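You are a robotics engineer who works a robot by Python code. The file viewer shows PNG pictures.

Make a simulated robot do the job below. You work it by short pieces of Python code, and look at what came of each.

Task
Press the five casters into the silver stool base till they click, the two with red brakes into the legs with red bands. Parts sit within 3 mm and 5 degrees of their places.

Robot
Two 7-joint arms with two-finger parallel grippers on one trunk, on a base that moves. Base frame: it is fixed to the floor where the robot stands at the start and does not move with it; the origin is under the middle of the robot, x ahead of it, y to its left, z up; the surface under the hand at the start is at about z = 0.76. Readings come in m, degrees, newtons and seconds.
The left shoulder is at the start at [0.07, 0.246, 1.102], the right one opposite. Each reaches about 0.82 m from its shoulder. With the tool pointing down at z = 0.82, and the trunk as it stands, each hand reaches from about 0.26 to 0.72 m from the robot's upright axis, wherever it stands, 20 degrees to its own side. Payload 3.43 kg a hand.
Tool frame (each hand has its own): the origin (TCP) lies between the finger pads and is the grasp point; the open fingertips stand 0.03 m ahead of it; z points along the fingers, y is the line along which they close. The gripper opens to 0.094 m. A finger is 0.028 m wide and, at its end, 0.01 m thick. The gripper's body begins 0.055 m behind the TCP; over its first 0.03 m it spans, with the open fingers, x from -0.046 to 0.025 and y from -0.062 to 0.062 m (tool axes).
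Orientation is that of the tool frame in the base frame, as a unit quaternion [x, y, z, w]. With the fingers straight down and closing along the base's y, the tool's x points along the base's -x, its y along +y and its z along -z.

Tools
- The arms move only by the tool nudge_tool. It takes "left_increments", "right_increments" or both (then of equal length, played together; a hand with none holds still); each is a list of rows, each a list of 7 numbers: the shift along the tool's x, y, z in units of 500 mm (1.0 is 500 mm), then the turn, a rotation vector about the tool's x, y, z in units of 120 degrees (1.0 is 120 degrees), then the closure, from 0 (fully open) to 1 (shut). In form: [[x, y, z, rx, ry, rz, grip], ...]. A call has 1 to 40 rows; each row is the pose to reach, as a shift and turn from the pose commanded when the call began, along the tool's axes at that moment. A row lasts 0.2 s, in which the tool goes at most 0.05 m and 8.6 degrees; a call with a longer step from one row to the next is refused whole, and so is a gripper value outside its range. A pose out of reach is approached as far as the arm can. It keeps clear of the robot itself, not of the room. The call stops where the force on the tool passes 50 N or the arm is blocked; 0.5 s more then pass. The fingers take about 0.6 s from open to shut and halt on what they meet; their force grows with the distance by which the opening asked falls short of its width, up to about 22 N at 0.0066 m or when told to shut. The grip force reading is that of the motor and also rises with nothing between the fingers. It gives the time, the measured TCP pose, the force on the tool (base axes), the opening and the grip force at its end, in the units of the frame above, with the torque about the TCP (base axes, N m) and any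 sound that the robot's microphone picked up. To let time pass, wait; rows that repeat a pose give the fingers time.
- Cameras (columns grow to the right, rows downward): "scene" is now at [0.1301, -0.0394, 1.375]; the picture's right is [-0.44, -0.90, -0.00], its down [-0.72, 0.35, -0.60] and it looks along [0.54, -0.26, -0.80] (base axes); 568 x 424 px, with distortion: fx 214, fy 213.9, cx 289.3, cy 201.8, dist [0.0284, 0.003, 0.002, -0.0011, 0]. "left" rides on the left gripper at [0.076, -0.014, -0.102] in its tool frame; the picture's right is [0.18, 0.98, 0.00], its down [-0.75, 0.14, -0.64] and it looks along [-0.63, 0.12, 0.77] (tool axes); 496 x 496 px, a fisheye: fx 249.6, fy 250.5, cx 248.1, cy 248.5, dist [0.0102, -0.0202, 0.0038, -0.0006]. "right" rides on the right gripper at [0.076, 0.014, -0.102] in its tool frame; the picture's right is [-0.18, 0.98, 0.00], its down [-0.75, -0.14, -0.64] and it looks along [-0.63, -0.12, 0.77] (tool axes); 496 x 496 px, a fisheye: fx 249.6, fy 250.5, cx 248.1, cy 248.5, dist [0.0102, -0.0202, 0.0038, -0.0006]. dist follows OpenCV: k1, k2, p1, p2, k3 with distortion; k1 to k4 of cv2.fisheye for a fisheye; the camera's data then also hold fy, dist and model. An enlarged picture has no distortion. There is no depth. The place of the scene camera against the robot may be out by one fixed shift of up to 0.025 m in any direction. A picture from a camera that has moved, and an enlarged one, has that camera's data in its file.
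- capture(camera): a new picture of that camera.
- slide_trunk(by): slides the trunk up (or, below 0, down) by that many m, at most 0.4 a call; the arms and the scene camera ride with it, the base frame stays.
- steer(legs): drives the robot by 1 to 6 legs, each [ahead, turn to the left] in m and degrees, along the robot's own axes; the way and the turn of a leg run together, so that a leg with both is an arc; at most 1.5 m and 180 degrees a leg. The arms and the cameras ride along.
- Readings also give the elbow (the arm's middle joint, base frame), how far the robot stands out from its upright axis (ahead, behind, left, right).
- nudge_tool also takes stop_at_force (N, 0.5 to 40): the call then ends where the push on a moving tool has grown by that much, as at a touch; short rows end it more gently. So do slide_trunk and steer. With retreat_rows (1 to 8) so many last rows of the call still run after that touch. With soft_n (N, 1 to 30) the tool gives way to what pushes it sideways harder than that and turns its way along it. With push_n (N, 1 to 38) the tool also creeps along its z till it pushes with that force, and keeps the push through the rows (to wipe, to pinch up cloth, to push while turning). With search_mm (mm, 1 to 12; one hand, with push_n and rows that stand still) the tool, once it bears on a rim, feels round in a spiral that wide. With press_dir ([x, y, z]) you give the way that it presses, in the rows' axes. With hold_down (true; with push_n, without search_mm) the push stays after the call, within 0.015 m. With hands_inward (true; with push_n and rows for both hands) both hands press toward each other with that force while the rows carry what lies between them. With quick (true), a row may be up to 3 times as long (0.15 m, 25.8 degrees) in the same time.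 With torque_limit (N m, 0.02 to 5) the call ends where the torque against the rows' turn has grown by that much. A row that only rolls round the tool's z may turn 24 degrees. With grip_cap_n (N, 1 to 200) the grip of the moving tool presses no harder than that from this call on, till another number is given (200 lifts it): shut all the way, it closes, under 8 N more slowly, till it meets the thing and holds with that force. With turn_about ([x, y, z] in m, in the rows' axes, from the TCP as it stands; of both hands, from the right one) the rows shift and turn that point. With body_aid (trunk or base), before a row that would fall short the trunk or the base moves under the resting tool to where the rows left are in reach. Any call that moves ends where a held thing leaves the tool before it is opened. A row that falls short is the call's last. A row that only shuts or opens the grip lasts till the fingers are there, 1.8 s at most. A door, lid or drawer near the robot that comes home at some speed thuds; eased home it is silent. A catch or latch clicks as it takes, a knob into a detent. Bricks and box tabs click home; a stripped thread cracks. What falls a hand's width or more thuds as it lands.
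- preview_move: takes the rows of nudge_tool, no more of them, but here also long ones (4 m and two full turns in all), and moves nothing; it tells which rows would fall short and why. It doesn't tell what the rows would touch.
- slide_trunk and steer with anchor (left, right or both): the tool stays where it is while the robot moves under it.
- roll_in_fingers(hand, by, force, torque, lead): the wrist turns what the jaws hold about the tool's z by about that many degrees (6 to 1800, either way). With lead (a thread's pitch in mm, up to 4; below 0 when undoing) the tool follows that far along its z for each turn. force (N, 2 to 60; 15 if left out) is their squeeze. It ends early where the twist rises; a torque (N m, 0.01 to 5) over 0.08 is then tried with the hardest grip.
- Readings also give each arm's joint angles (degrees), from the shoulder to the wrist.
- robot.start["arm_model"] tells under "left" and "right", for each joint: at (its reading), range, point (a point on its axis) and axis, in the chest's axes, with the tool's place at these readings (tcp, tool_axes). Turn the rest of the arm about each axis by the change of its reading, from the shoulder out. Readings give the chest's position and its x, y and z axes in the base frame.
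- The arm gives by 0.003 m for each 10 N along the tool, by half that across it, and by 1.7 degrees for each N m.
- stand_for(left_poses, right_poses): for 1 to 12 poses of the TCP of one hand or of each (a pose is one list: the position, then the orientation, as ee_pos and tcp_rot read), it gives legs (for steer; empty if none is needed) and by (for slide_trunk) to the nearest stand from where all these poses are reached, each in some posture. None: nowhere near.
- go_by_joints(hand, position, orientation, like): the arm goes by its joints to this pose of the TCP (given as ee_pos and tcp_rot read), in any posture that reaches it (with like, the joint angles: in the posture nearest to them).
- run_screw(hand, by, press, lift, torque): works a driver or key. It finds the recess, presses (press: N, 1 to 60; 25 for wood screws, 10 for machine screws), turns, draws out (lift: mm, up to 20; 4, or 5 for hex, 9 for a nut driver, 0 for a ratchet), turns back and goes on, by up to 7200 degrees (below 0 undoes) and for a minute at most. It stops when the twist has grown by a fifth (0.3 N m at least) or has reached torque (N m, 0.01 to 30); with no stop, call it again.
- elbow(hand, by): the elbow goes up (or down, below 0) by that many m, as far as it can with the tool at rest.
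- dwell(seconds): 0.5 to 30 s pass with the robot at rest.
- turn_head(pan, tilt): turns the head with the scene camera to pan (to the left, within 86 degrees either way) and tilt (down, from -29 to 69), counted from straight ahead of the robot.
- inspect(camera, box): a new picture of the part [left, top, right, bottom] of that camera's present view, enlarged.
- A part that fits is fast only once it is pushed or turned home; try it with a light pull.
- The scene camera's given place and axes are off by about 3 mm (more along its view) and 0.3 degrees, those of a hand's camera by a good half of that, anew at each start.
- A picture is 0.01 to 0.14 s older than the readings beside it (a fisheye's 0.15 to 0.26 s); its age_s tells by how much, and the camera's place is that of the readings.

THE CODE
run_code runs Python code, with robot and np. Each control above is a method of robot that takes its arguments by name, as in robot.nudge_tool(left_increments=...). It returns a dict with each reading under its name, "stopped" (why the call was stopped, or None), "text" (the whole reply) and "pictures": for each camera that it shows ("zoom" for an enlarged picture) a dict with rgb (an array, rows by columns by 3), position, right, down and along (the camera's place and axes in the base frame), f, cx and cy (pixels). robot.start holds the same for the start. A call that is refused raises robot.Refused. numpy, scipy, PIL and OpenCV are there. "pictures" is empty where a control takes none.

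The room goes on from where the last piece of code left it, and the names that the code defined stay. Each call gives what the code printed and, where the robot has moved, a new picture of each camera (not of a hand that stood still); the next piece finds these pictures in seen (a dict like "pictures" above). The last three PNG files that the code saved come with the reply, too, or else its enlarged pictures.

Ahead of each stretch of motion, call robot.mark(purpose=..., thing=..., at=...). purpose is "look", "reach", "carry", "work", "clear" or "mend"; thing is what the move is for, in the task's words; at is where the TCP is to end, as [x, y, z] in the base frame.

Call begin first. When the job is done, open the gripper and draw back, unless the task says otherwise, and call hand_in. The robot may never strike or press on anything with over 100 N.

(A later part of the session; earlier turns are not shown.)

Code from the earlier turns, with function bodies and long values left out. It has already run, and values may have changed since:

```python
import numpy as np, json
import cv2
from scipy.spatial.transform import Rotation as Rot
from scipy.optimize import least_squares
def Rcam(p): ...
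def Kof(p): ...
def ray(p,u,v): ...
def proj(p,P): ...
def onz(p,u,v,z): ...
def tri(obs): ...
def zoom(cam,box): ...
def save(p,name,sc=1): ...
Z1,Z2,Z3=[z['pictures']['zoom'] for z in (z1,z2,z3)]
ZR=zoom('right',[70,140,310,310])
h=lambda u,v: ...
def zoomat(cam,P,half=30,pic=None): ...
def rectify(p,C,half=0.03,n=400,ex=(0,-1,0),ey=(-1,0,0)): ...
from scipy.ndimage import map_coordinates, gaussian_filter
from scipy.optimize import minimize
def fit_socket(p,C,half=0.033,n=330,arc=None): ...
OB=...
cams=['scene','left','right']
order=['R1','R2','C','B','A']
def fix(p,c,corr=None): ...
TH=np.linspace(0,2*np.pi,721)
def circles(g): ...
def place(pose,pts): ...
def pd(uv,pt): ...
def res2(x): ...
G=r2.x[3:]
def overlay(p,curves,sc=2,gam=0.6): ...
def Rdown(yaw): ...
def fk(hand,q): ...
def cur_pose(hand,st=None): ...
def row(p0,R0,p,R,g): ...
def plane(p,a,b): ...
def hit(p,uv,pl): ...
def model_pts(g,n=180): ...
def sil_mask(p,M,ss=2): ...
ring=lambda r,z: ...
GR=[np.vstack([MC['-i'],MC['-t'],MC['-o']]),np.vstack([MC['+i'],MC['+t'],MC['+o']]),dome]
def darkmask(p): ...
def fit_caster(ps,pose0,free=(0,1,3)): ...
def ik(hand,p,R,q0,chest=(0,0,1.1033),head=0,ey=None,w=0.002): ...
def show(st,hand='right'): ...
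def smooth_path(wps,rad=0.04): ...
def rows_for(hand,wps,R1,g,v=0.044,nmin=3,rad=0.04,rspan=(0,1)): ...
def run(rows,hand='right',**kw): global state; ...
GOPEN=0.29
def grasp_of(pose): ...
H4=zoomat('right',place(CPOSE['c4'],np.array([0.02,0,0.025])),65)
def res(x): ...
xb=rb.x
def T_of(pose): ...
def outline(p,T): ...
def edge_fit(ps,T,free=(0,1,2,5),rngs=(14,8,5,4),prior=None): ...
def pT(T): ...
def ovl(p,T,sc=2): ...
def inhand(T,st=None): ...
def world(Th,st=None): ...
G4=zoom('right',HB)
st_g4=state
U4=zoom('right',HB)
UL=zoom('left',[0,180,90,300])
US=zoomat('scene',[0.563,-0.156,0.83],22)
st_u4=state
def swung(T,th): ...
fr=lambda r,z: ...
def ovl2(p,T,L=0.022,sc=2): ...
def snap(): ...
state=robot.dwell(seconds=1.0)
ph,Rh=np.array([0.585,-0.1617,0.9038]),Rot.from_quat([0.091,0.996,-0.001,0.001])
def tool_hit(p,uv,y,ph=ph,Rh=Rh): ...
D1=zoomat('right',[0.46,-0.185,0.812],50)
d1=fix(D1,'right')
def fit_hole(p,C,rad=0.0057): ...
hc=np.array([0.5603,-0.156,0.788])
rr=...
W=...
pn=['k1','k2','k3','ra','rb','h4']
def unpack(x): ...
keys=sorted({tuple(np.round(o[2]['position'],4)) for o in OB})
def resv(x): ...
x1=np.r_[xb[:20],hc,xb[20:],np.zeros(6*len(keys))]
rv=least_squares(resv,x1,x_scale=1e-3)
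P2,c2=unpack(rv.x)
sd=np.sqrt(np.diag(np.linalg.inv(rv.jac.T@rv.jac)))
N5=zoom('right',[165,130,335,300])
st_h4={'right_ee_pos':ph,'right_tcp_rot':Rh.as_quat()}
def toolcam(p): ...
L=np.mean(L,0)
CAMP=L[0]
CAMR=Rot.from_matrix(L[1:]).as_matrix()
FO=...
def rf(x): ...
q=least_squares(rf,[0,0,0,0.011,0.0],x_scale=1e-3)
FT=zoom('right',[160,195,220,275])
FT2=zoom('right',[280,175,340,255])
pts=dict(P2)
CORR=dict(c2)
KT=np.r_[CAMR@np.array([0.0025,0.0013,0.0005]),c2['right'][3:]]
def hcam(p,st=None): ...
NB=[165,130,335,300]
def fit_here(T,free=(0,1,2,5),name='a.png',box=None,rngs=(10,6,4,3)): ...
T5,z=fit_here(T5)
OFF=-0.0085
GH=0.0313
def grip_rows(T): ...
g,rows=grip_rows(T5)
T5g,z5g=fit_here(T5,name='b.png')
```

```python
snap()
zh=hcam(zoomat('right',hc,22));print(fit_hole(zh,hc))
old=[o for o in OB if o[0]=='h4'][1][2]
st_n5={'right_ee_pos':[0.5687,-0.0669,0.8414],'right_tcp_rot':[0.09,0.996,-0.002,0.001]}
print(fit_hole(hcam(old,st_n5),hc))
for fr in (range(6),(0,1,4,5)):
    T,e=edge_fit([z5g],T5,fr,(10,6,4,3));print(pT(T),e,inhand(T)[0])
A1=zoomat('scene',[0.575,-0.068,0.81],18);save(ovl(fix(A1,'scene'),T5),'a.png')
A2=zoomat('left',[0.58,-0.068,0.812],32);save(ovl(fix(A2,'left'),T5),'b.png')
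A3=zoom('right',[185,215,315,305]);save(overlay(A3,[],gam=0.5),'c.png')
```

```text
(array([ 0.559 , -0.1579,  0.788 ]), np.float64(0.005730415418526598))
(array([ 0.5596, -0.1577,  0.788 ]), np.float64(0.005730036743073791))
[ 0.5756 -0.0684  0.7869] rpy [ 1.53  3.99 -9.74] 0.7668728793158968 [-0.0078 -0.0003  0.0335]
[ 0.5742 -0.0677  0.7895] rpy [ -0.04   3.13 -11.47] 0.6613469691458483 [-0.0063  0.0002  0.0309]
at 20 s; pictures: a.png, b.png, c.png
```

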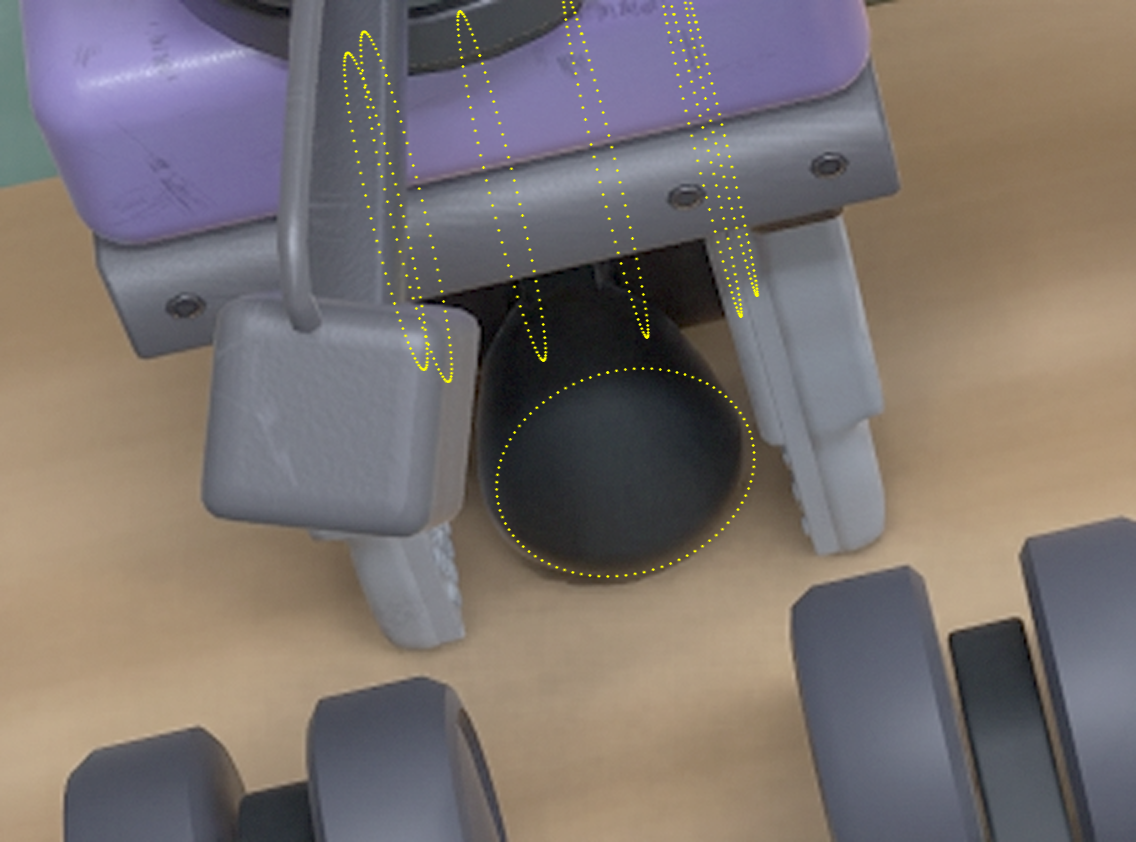

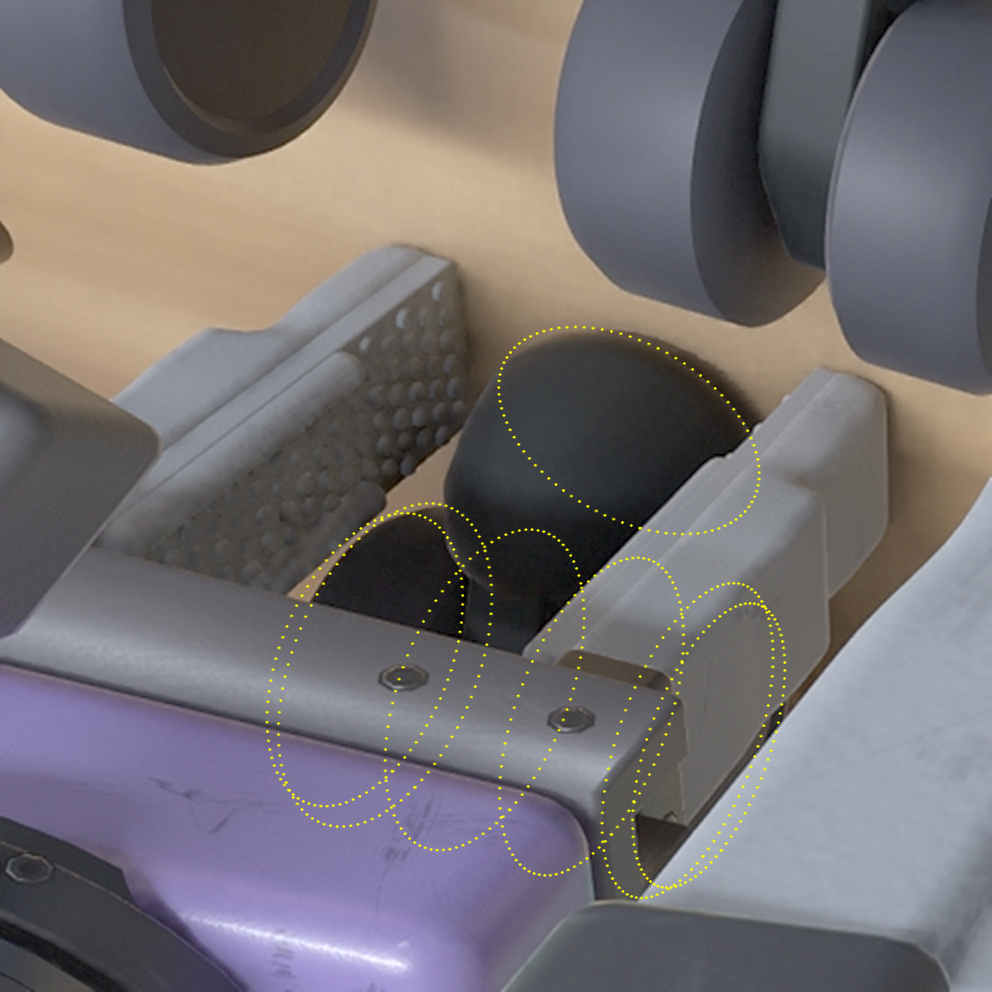

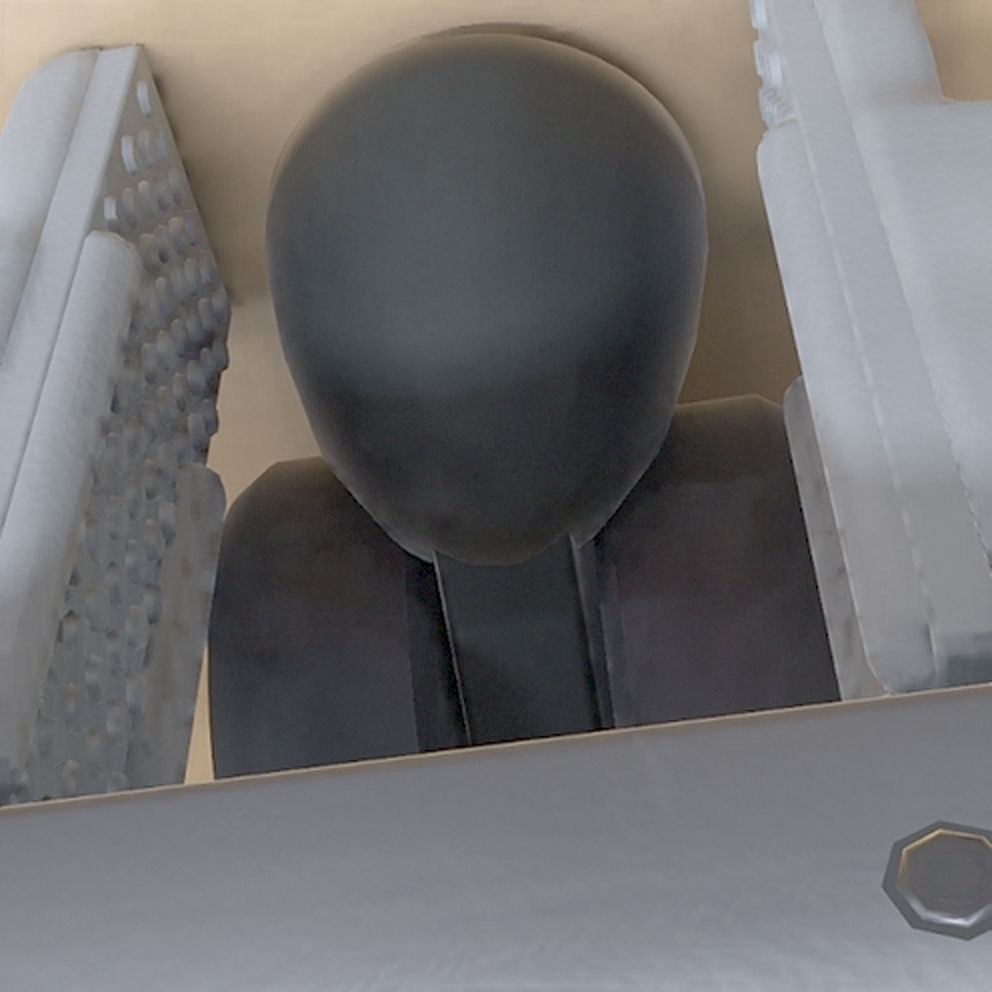

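```python
robot.mark(purpose='mend',thing='second caster with red brake',at=[0.564,-0.066,0.822])
mm=1/500.;dg=1/120.
rows=[[0,0,-1*mm,0,0,0,0.41],[0.3*mm,0,-1.5*mm,0,-3*dg,0,0.41],[0.5*mm,0,-1.5*mm,0,-6*dg,0,0.41],[0.5*mm,0,-1.5*mm,0,-6*dg,0,0.41],[0.5*mm,0,-1.5*mm,0,-6*dg,0,1.0],[0.5*mm,0,-1.5*mm,0,-6*dg,0,1.0]]
run(rows,turn_about=[0.013,0,0.03]);snap()
T5g,z5g=fit_here(T5,name='a.png');st_g5=state
A2=zoomat('left',[0.58,-0.068,0.812],32);save(ovl(fix(A2,'left'),T5),'b.png')
```

```text
{'stopped': None, 'time_s': 21.7, 'left_mean force': [-0.1, 0.08, 0.09], 'right_ee_pos': [0.5649, -0.0658, 0.8217], 'right_tcp_rot': [0.086, 0.995, -0.002, 0.049], 'right_force': [-0.6, -1.3, 0.2], 'right_mean force': [0.0, -0.3, 0.74], 'right_torque': [-0.01, 0.01, 0.03], 'right_width': 0.0346, 'right_grip_force': 22.1, 'right_joint angles': [89.7, 21.0, 75.6, 79.7, -67.5, -87.4, 95.4], 'right_elbow': [0.351, -0.3233, 1.0959], "right joints allow a turn about the tool's z of": [80.0, -270.0], 'chest position': [-0.0004, -0.0004, 1.1008]}
fit [ 0.5729 -0.0661  0.7927] rpy [  0.     0.   -10.58] 0.85 | in hand [-0.005   0.001   0.0296] [-0.33  5.61 -0.72]
at 22 s; pictures: scene, right, a.png, b.png
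```

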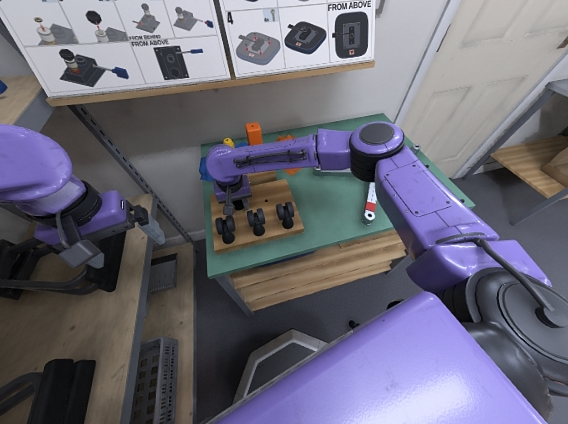

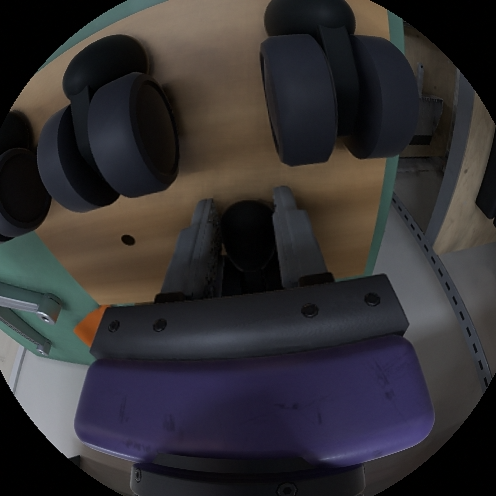

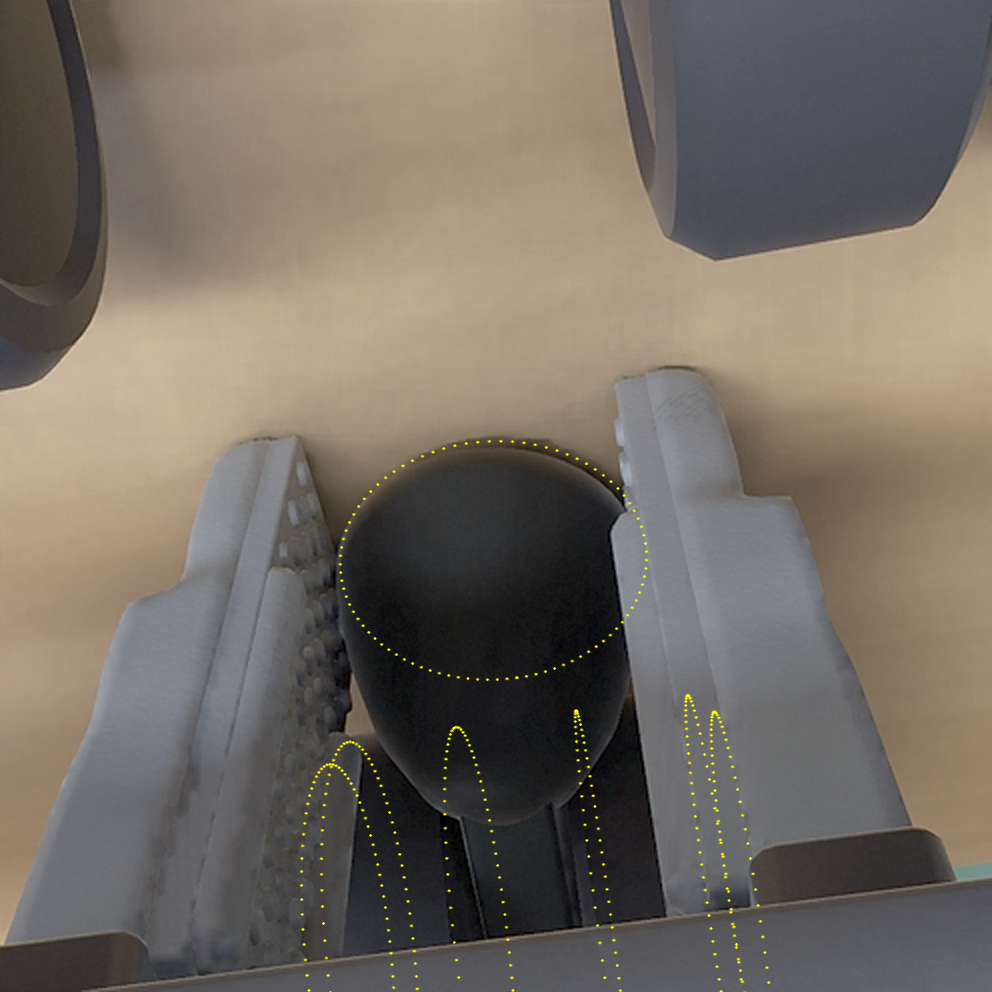

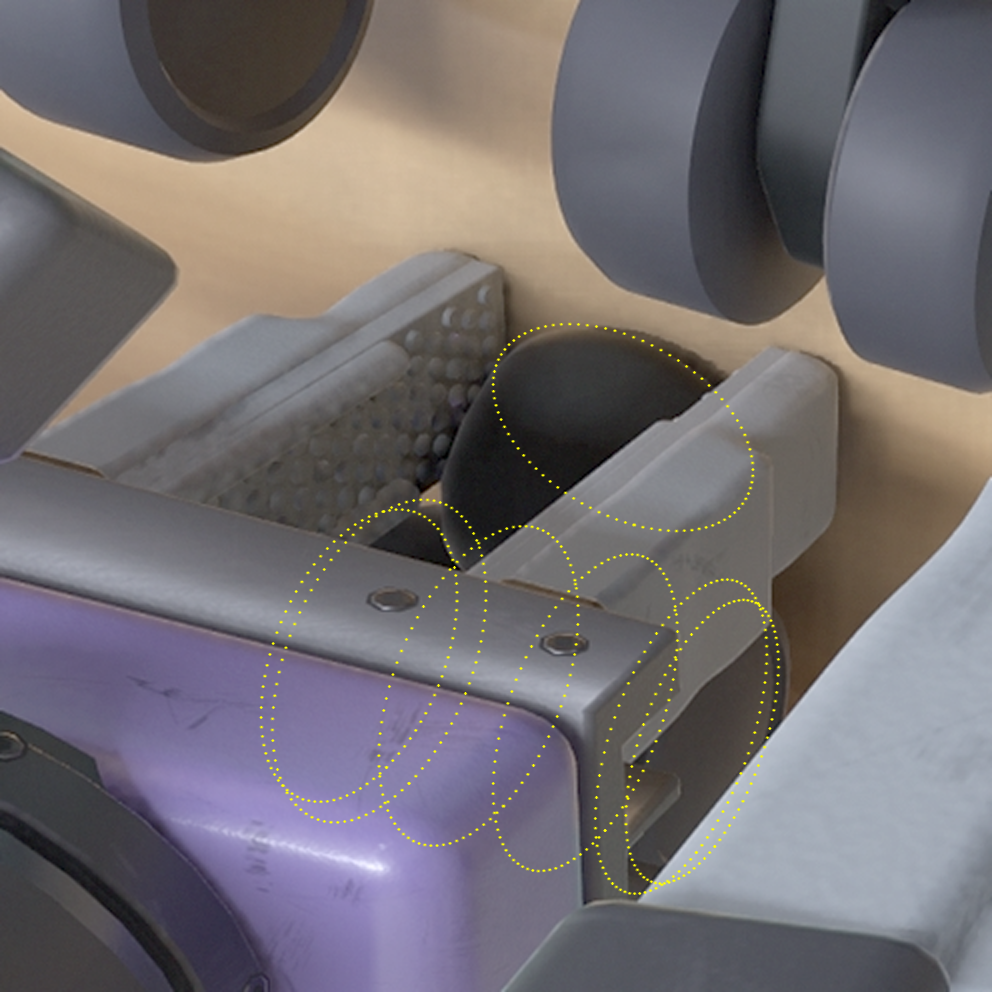

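```python
p0,R0=cur_pose('right')
robot.mark(purpose='carry',thing='second caster with red brake',at=[0.347,-0.425,0.828])
run(rows_for('right',[p0+[0,0,0.012]],R0,1.0,v=0.006))
Q0=z5g;Q1=zoom('right',NB)
state=robot.dwell(seconds=2.0);show(state)
Q2=zoom('right',NB)
save(np.hstack([overlay(q,[],1,0.5) for q in (Q0,Q1,Q2)]),'a.png')
A3=zoomat('left',[0.58,-0.068,0.812],32);save(ovl(fix(A3,'left'),(T5[0]+[0,0,0.012],T5[1])),'b.png')
```

```text
{'stopped': None, 'time_s': 22.9, 'right_ee_pos': [0.5645, -0.0643, 0.8307], 'right_tcp_rot': [0.087, 0.995, -0.004, 0.051], 'right_force': [-0.1, 0.4, -1.6], 'right_torque': [-0.01, 0.06, -0.01], 'right_width': 0.0346, 'right_grip_force': 22.1, 'right_joint angles': [91.1, 21.2, 75.4, 80.5, -66.5, -88.2, 96.0], 'right_elbow': [0.3491, -0.3222, 1.097], "right joints allow a turn about the tool's z of": [80.0, -270.0], 'chest position': [-0.0001, -0.0004, 1.1008]}
{'stopped': None, 'time_s': 24.9, 'left_mean force': [0.11, 0.04, -0.02], 'right_ee_pos': [0.5645, -0.0643, 0.8308], 'right_tcp_rot': [0.087, 0.995, -0.003, 0.052], 'right_force': [-0.4, 0.1, -1.8], 'right_mean force': [0.18, 0.19, -1.16], 'right_torque': [-0.02, 0.03, 0.0], 'right_width': 0.0346, 'right_grip_force': 21.9, 'right_joint angles': [91.1, 21.2, 75.4, 80.4, -66.5, -88.1, 96.0], 'right_elbow': [0.3491, -0.3222, 1.097], 'chest position': [-0.0002, -0.0004, 1.1008]}
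at 25 s; pictures: scene, right, a.png, b.png
```

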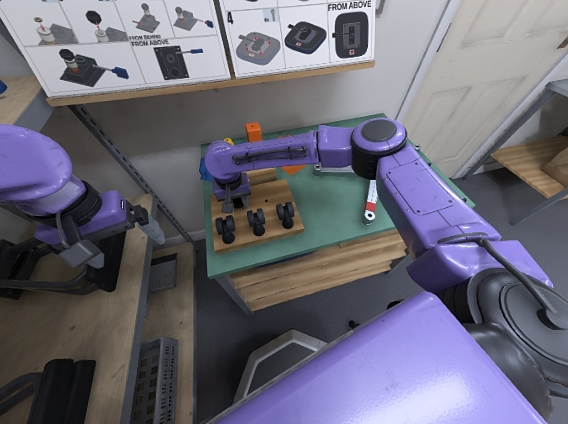

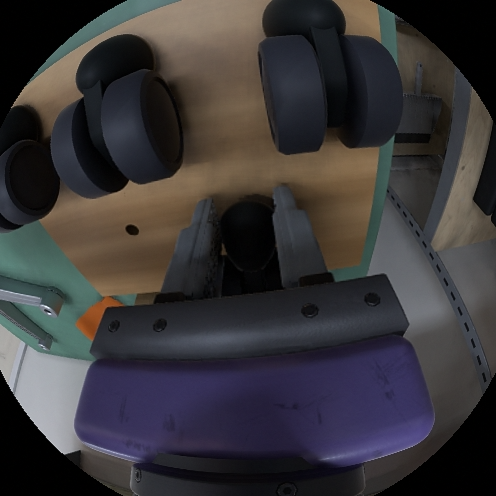

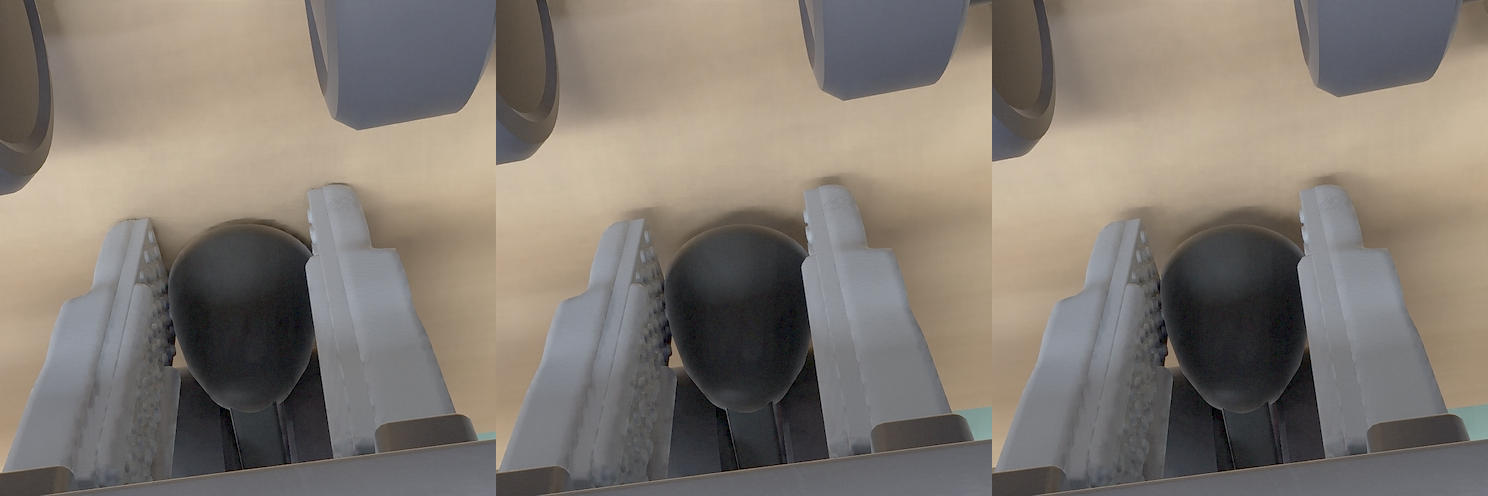

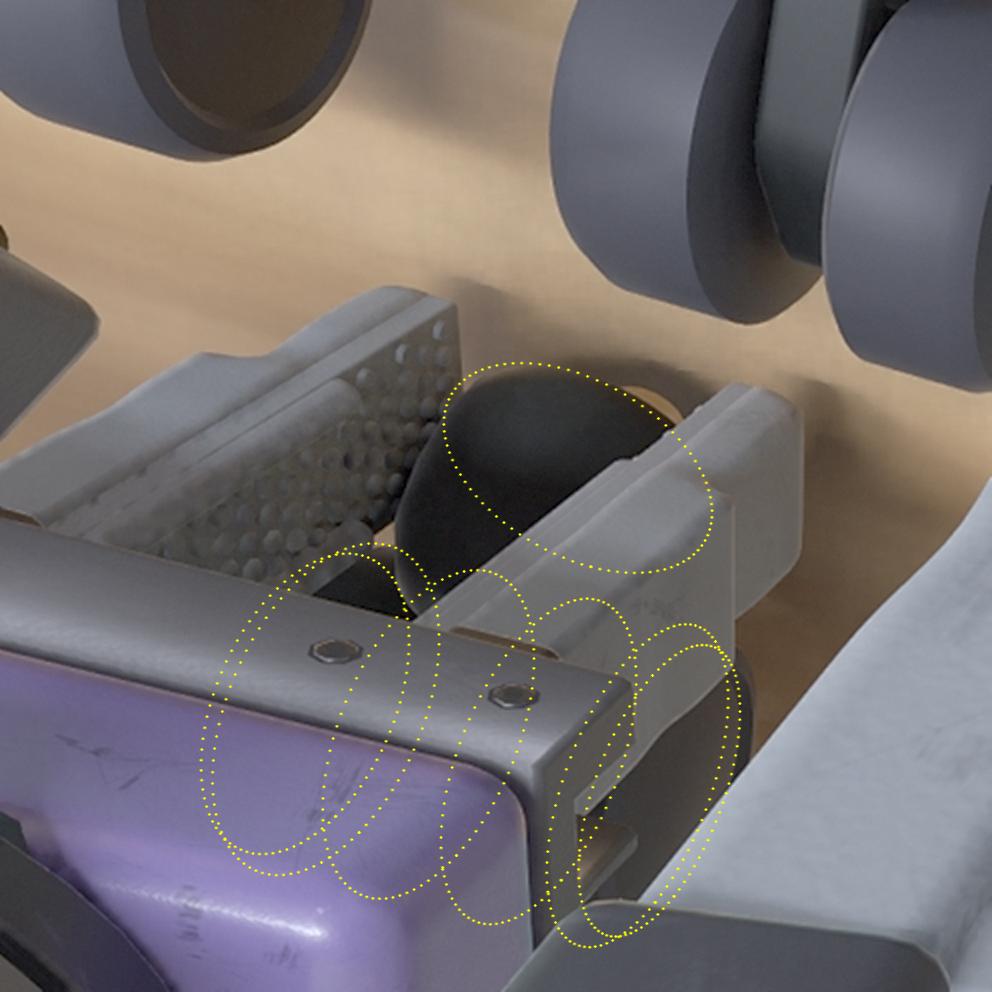

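```python
p0,R0=cur_pose('right')
run(rows_for('right',[p0+[0,0,0.042]],R0,1.0,v=0.012))
Q3=zoom('right',NB);snap()
save(np.hstack([overlay(q,[],1,0.5) for q in (Q0,Q2,Q3)]),'a.png')
A3=zoomat('left',[0.58,-0.068,0.845],36);save(ovl2(fix(A3,'left'),(T5[0]+[0,0,0.053],T5[1])),'b.png')
W,rr=fit_hole(hcam(Q3),np.array([0.575,-0.068,0.790]),0.0056);print(W,rr,W-cur_pose('right')[0]);st_u5=state
```

```text
{'stopped': None, 'time_s': 26.5, 'right_ee_pos': [0.5634, -0.0661, 0.8744], 'right_tcp_rot': [0.087, 0.995, -0.003, 0.052], 'right_force': [0.6, -0.3, -1.7], 'right_torque': [-0.01, 0.04, 0.0], 'right_width': 0.0346, 'right_grip_force': 22.0, 'right_joint angles': [95.7, 22.2, 76.6, 82.2, -61.2, -92.5, 97.5], 'right_elbow': [0.35, -0.328, 1.122], "right joints allow a turn about the tool's z of": [120.0, -280.0], 'chest position': [-0.0004, -0.0007, 1.0997]}
Traceback (most recent call last):
  File "code28", line 6, in <module>
    A3=zoomat('left',[0.58,-0.068,0.845],36);save(ovl2(fix(A3,'left'),(T5[0]+[0,0,0.053],T5[1])),'b.png')
                                                  ~~~~^^^^^^^^^^^^^^^^^^^^^^^^^^^^^^^^^^^^^^^^^^
  File "code17", line 16, in ovl2
    def ovl2(p,T,L=0.022,sc=2): return overlay(p,[T[1].apply(c)+T[0] for c in list(circles(G).values())+[fr(0.005,-L)[::3]]],sc)
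                                                                                                         ~~^^^^^^^^^^
TypeError: 'tuple' object is not callable
at 27 s; pictures: scene, right, a.png
```

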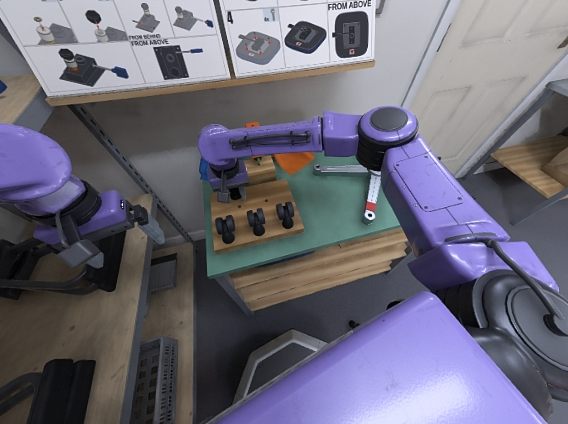

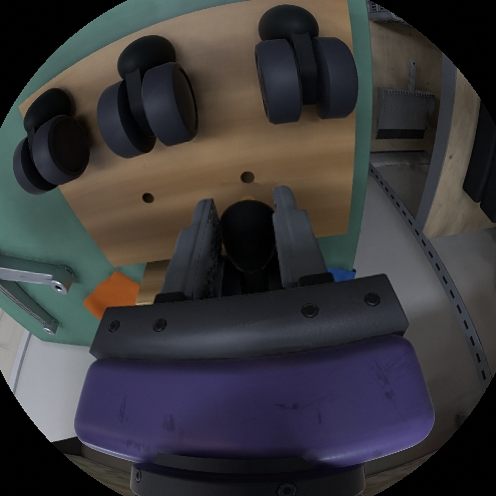

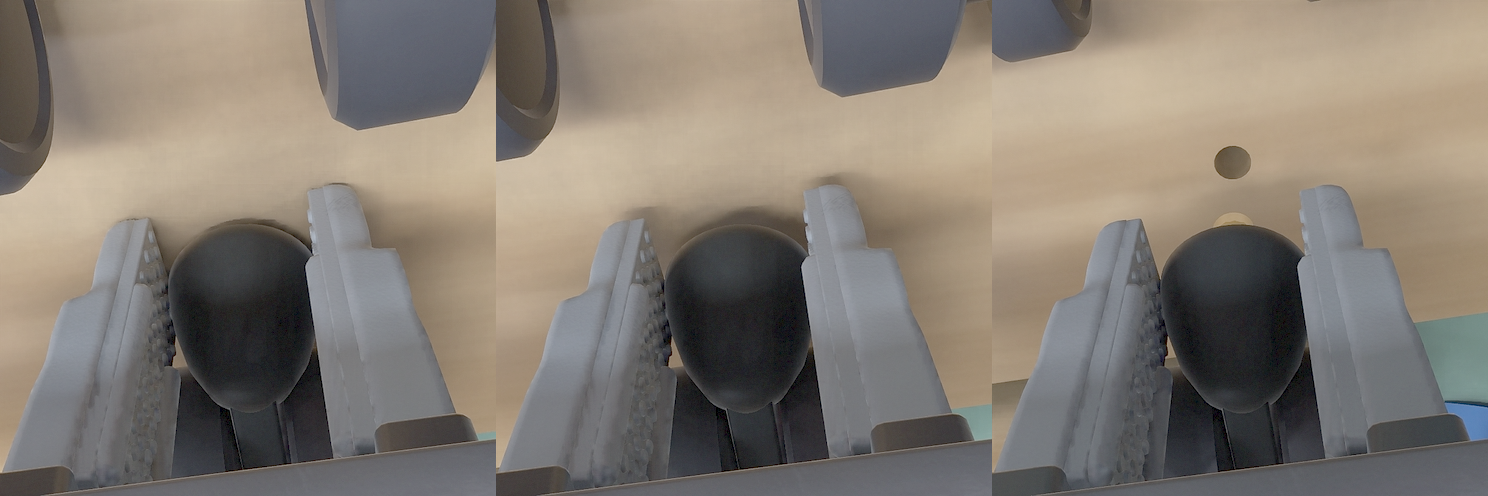

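```python
circ=lambda r,z:np.c_[r*np.cos(TH),r*np.sin(TH),np.full_like(TH,z)]
def ovl2(p,T,L=0.022,sc=2): return overlay(p,[T[1].apply(c)+T[0] for c in list(circles(G).values())+[circ(0.005,-L)[::3]]],sc)
st_u5=state
W5,rr=fit_hole(hcam(Q3),np.array([0.575,-0.068,0.790]),0.0056);print(W5,rr,Rot.from_euler('z',10,degrees=True).apply(W5-cur_pose('right')[0]))
print(Rot.from_euler('z',10,degrees=True).apply(T5[0]-cur_pose('right',st_g5)[0]))
Tc=(np.r_[W5[:2],0.8744-0.0317],T5[1])
SB=[222,170,272,220]
Q4=hcam(zoom('right',SB));save(ovl2(Q4,Tc),'a.png')
save(ovl2(fix(A3,'left'),Tc),'b.png')
A4=zoomat('scene',[0.575,-0.068,0.83],18);save(ovl2(fix(A4,'scene'),Tc),'c.png')
```

```text
[ 0.5737 -0.0672  0.79  ] 0.005625793714204399 [ 0.0103  0.0007 -0.0844]
[ 0.0113 -0.0007 -0.0335]
at 27 s; pictures: a.png, b.png, c.png
```

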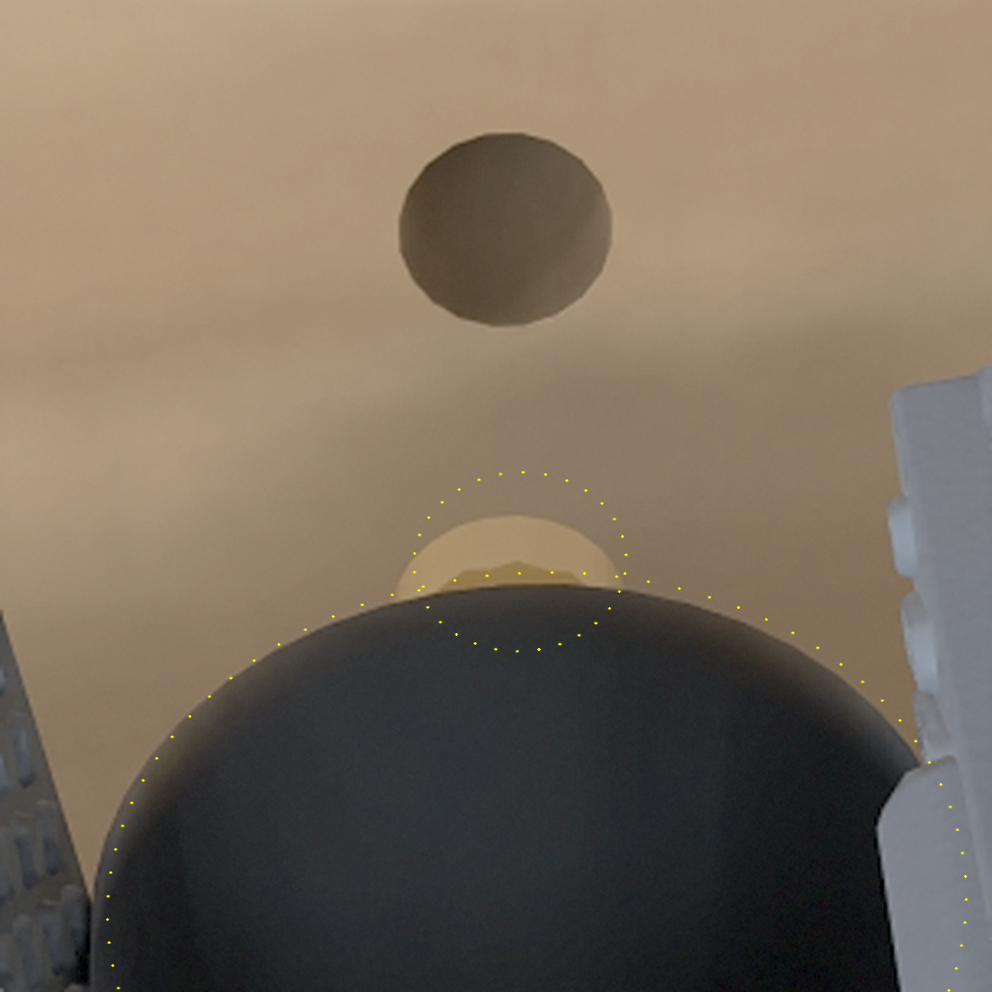

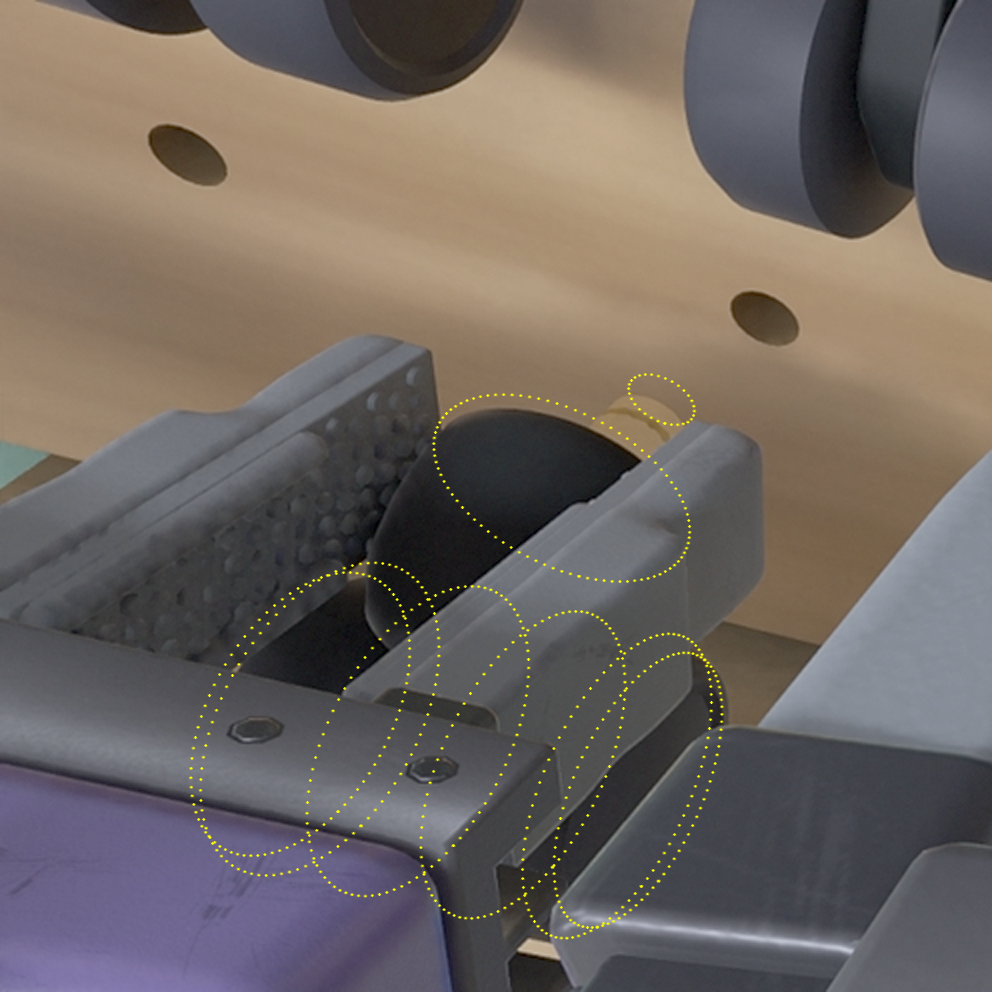

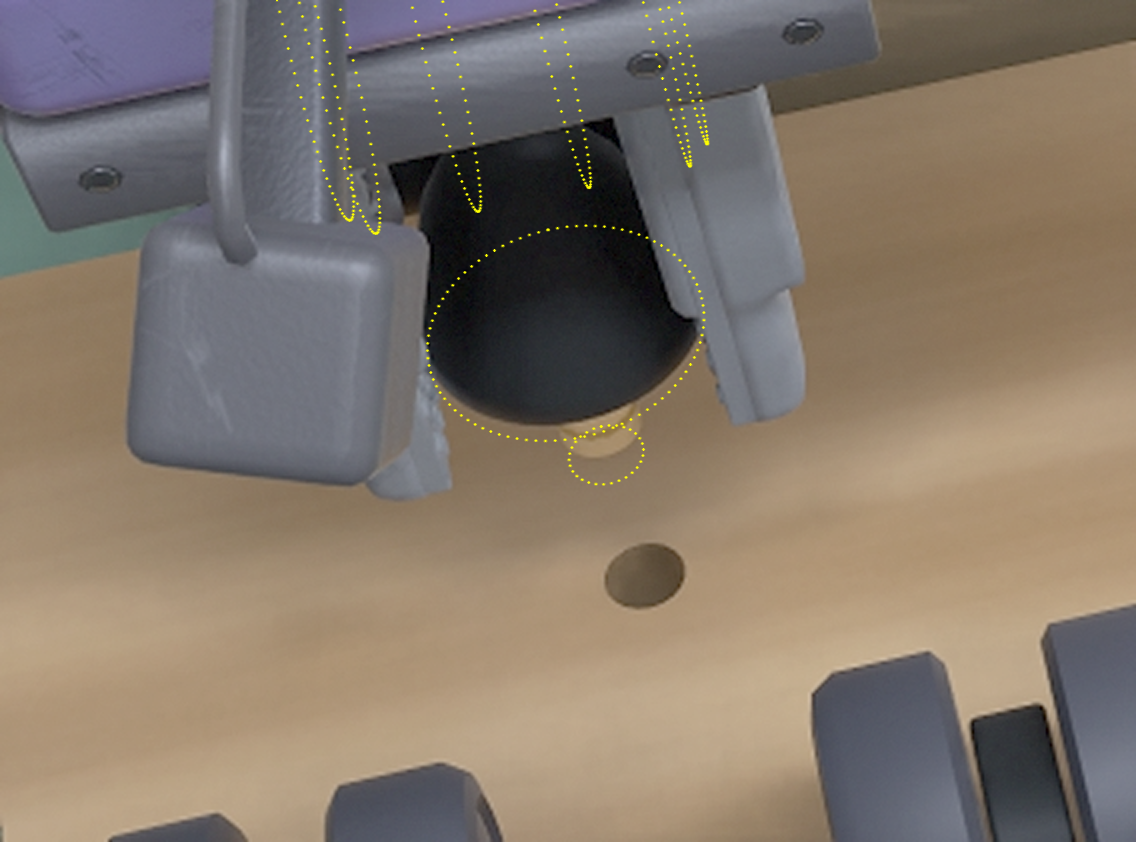

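```python
TILT=6.0
def Rg(yaw,tilt=None): return Rdown(yaw)*Rot.from_euler('y',-(TILT if tilt is None else tilt),degrees=True)
Rz=lambda y:Rot.from_euler('z',y,degrees=True)
STEM=np.array([0.0108,0.0,-0.0317]);ZS_=0.7965
def seat_pose(S,yaw): return np.r_[S[:2],ZS_]-Rz(yaw).apply(STEM)
fl=lambda v:[float(a) for a in v]
def check(rows):
    t=robot.preview_move(right_increments=rows)['text'];print(t,len(rows));assert t.startswith('every row')
tgt=seat_pose(pts['R1'],-10)
rows=rows_for('right',[[0.525,-0.29,0.878],tgt+[0,0,0.05]],Rg(-10),1.0,v=0.028,rad=0.05);check(rows)
robot.mark(purpose='carry',thing='second caster with red brake',at=fl(tgt))
run(rows)
def look_socket(k,yaw):
    Q=zoom('right',[190,115,310,235]);q=hcam(Q)
    W,sc,im=fit_socket(q,np.r_[pts[k][:2],ZS_])
    print('socket',W,'scale',round(sc,4),'rel',Rz(-yaw).apply(W-cur_pose('right')[0]))
    Qn=zoom('right',NB)
    save(np.hstack([overlay(Q3,[],1,0.5),overlay(Qn,[],1,0.5),cv2.resize(im,(496,496))]),'a.png');return W
W=look_socket('R1',-10)
```

```text
every row is in reach 24
{'stopped': None, 'time_s': 32.1, 'right_ee_pos': [0.348, -0.4249, 0.8787], 'right_tcp_rot': [0.087, 0.995, -0.003, 0.051], 'right_force': [-0.3, 0.4, -0.2], 'right_torque': [0.01, 0.04, 0.0], 'right_width': 0.0346, 'right_grip_force': 21.6, 'right_joint angles': [98.8, 107.7, 75.1, 131.2, -69.5, -98.4, 64.4], 'right_elbow': [0.0132, -0.5315, 1.0886], "right joints allow a turn about the tool's z of": [110.0, -240.0], 'chest position': [0.0001, 0.0002, 1.1057]}
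socket [ 0.3577 -0.4262  0.7965] scale 0.9999 rel [ 0.0098  0.0004 -0.0822]
at 32 s; pictures: scene, right, a.png
```

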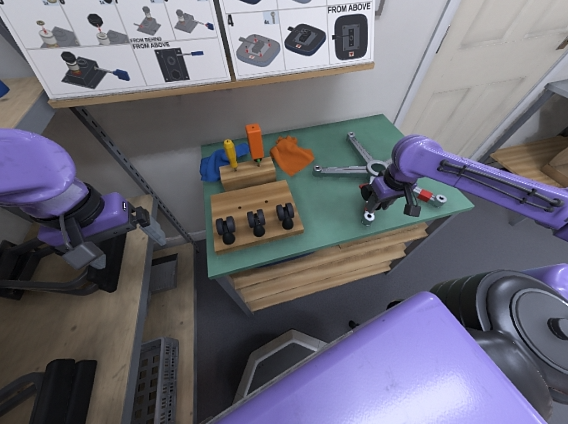

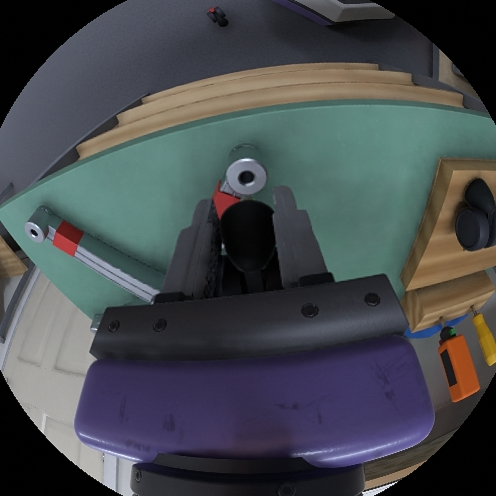

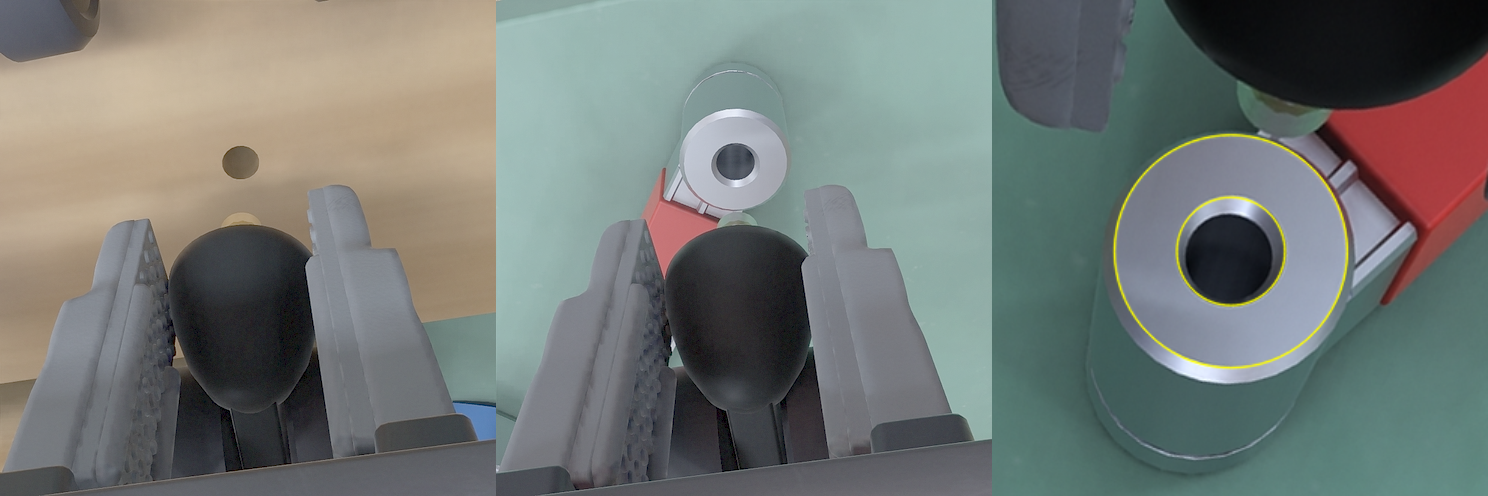

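```python
snap()
FLr=hcam(zoom('right',[195,0,240,38]));save(overlay(FLr,[]),'c.png')
tgt=seat_pose(W,-10)
rows=rows_for('right',[tgt+[0,0,0.03],tgt],Rg(-10),1.0,v=0.008,rad=0.005)
robot.mark(purpose='carry',thing='second caster with red brake',at=fl(tgt))
run(rows,stop_at_force=6);print(tgt,cur_pose('right')[0]-tgt)
def look_seat(k):
    snap();Qn=zoom('right',NB);save(np.hstack([overlay(Q3,[],1,0.5),overlay(Qn,[],1,0.5)]),'a.png')
    z=zoomat('scene',pts[k]+[0.01,0,0.02],20);save(overlay(z,[]),'b.png');return Qn,z
Qn,zs=look_seat('R1')
```

```text
{'stopped': "stopped in row 9 (right hand): the force on the tool changed by as much as was asked; the commanded pose now lies on the row's line, as far along as the tool got", 'time_s': 34.7, 'right_ee_pos': [0.3493, -0.425, 0.8413], 'right_tcp_rot': [0.087, 0.995, -0.003, 0.052], 'right_force': [0.4, -0.2, -0.7], 'right_torque': [0.03, 0.01, 0.01], 'right_width': 0.0346, 'right_grip_force': 21.7, 'right_joint angles': [97.2, 106.5, 69.6, 129.9, -76.9, -90.7, 62.1], 'right_elbow': [0.0146, -0.5326, 1.0891], "right joints allow a turn about the tool's z of": [110.0, -230.0], 'chest position': [-0.0001, 0.0002, 1.1056], 'stopped in row 9 (right hand)': "the force on the tool changed by as much as was asked; the commanded pose now lies on the row's line, as far along as the tool got"}
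[ 0.347  -0.4244  0.8282] [ 0.0023 -0.0006  0.0131]
at 35 s; pictures: scene, right, c.png, a.png, b.png
```

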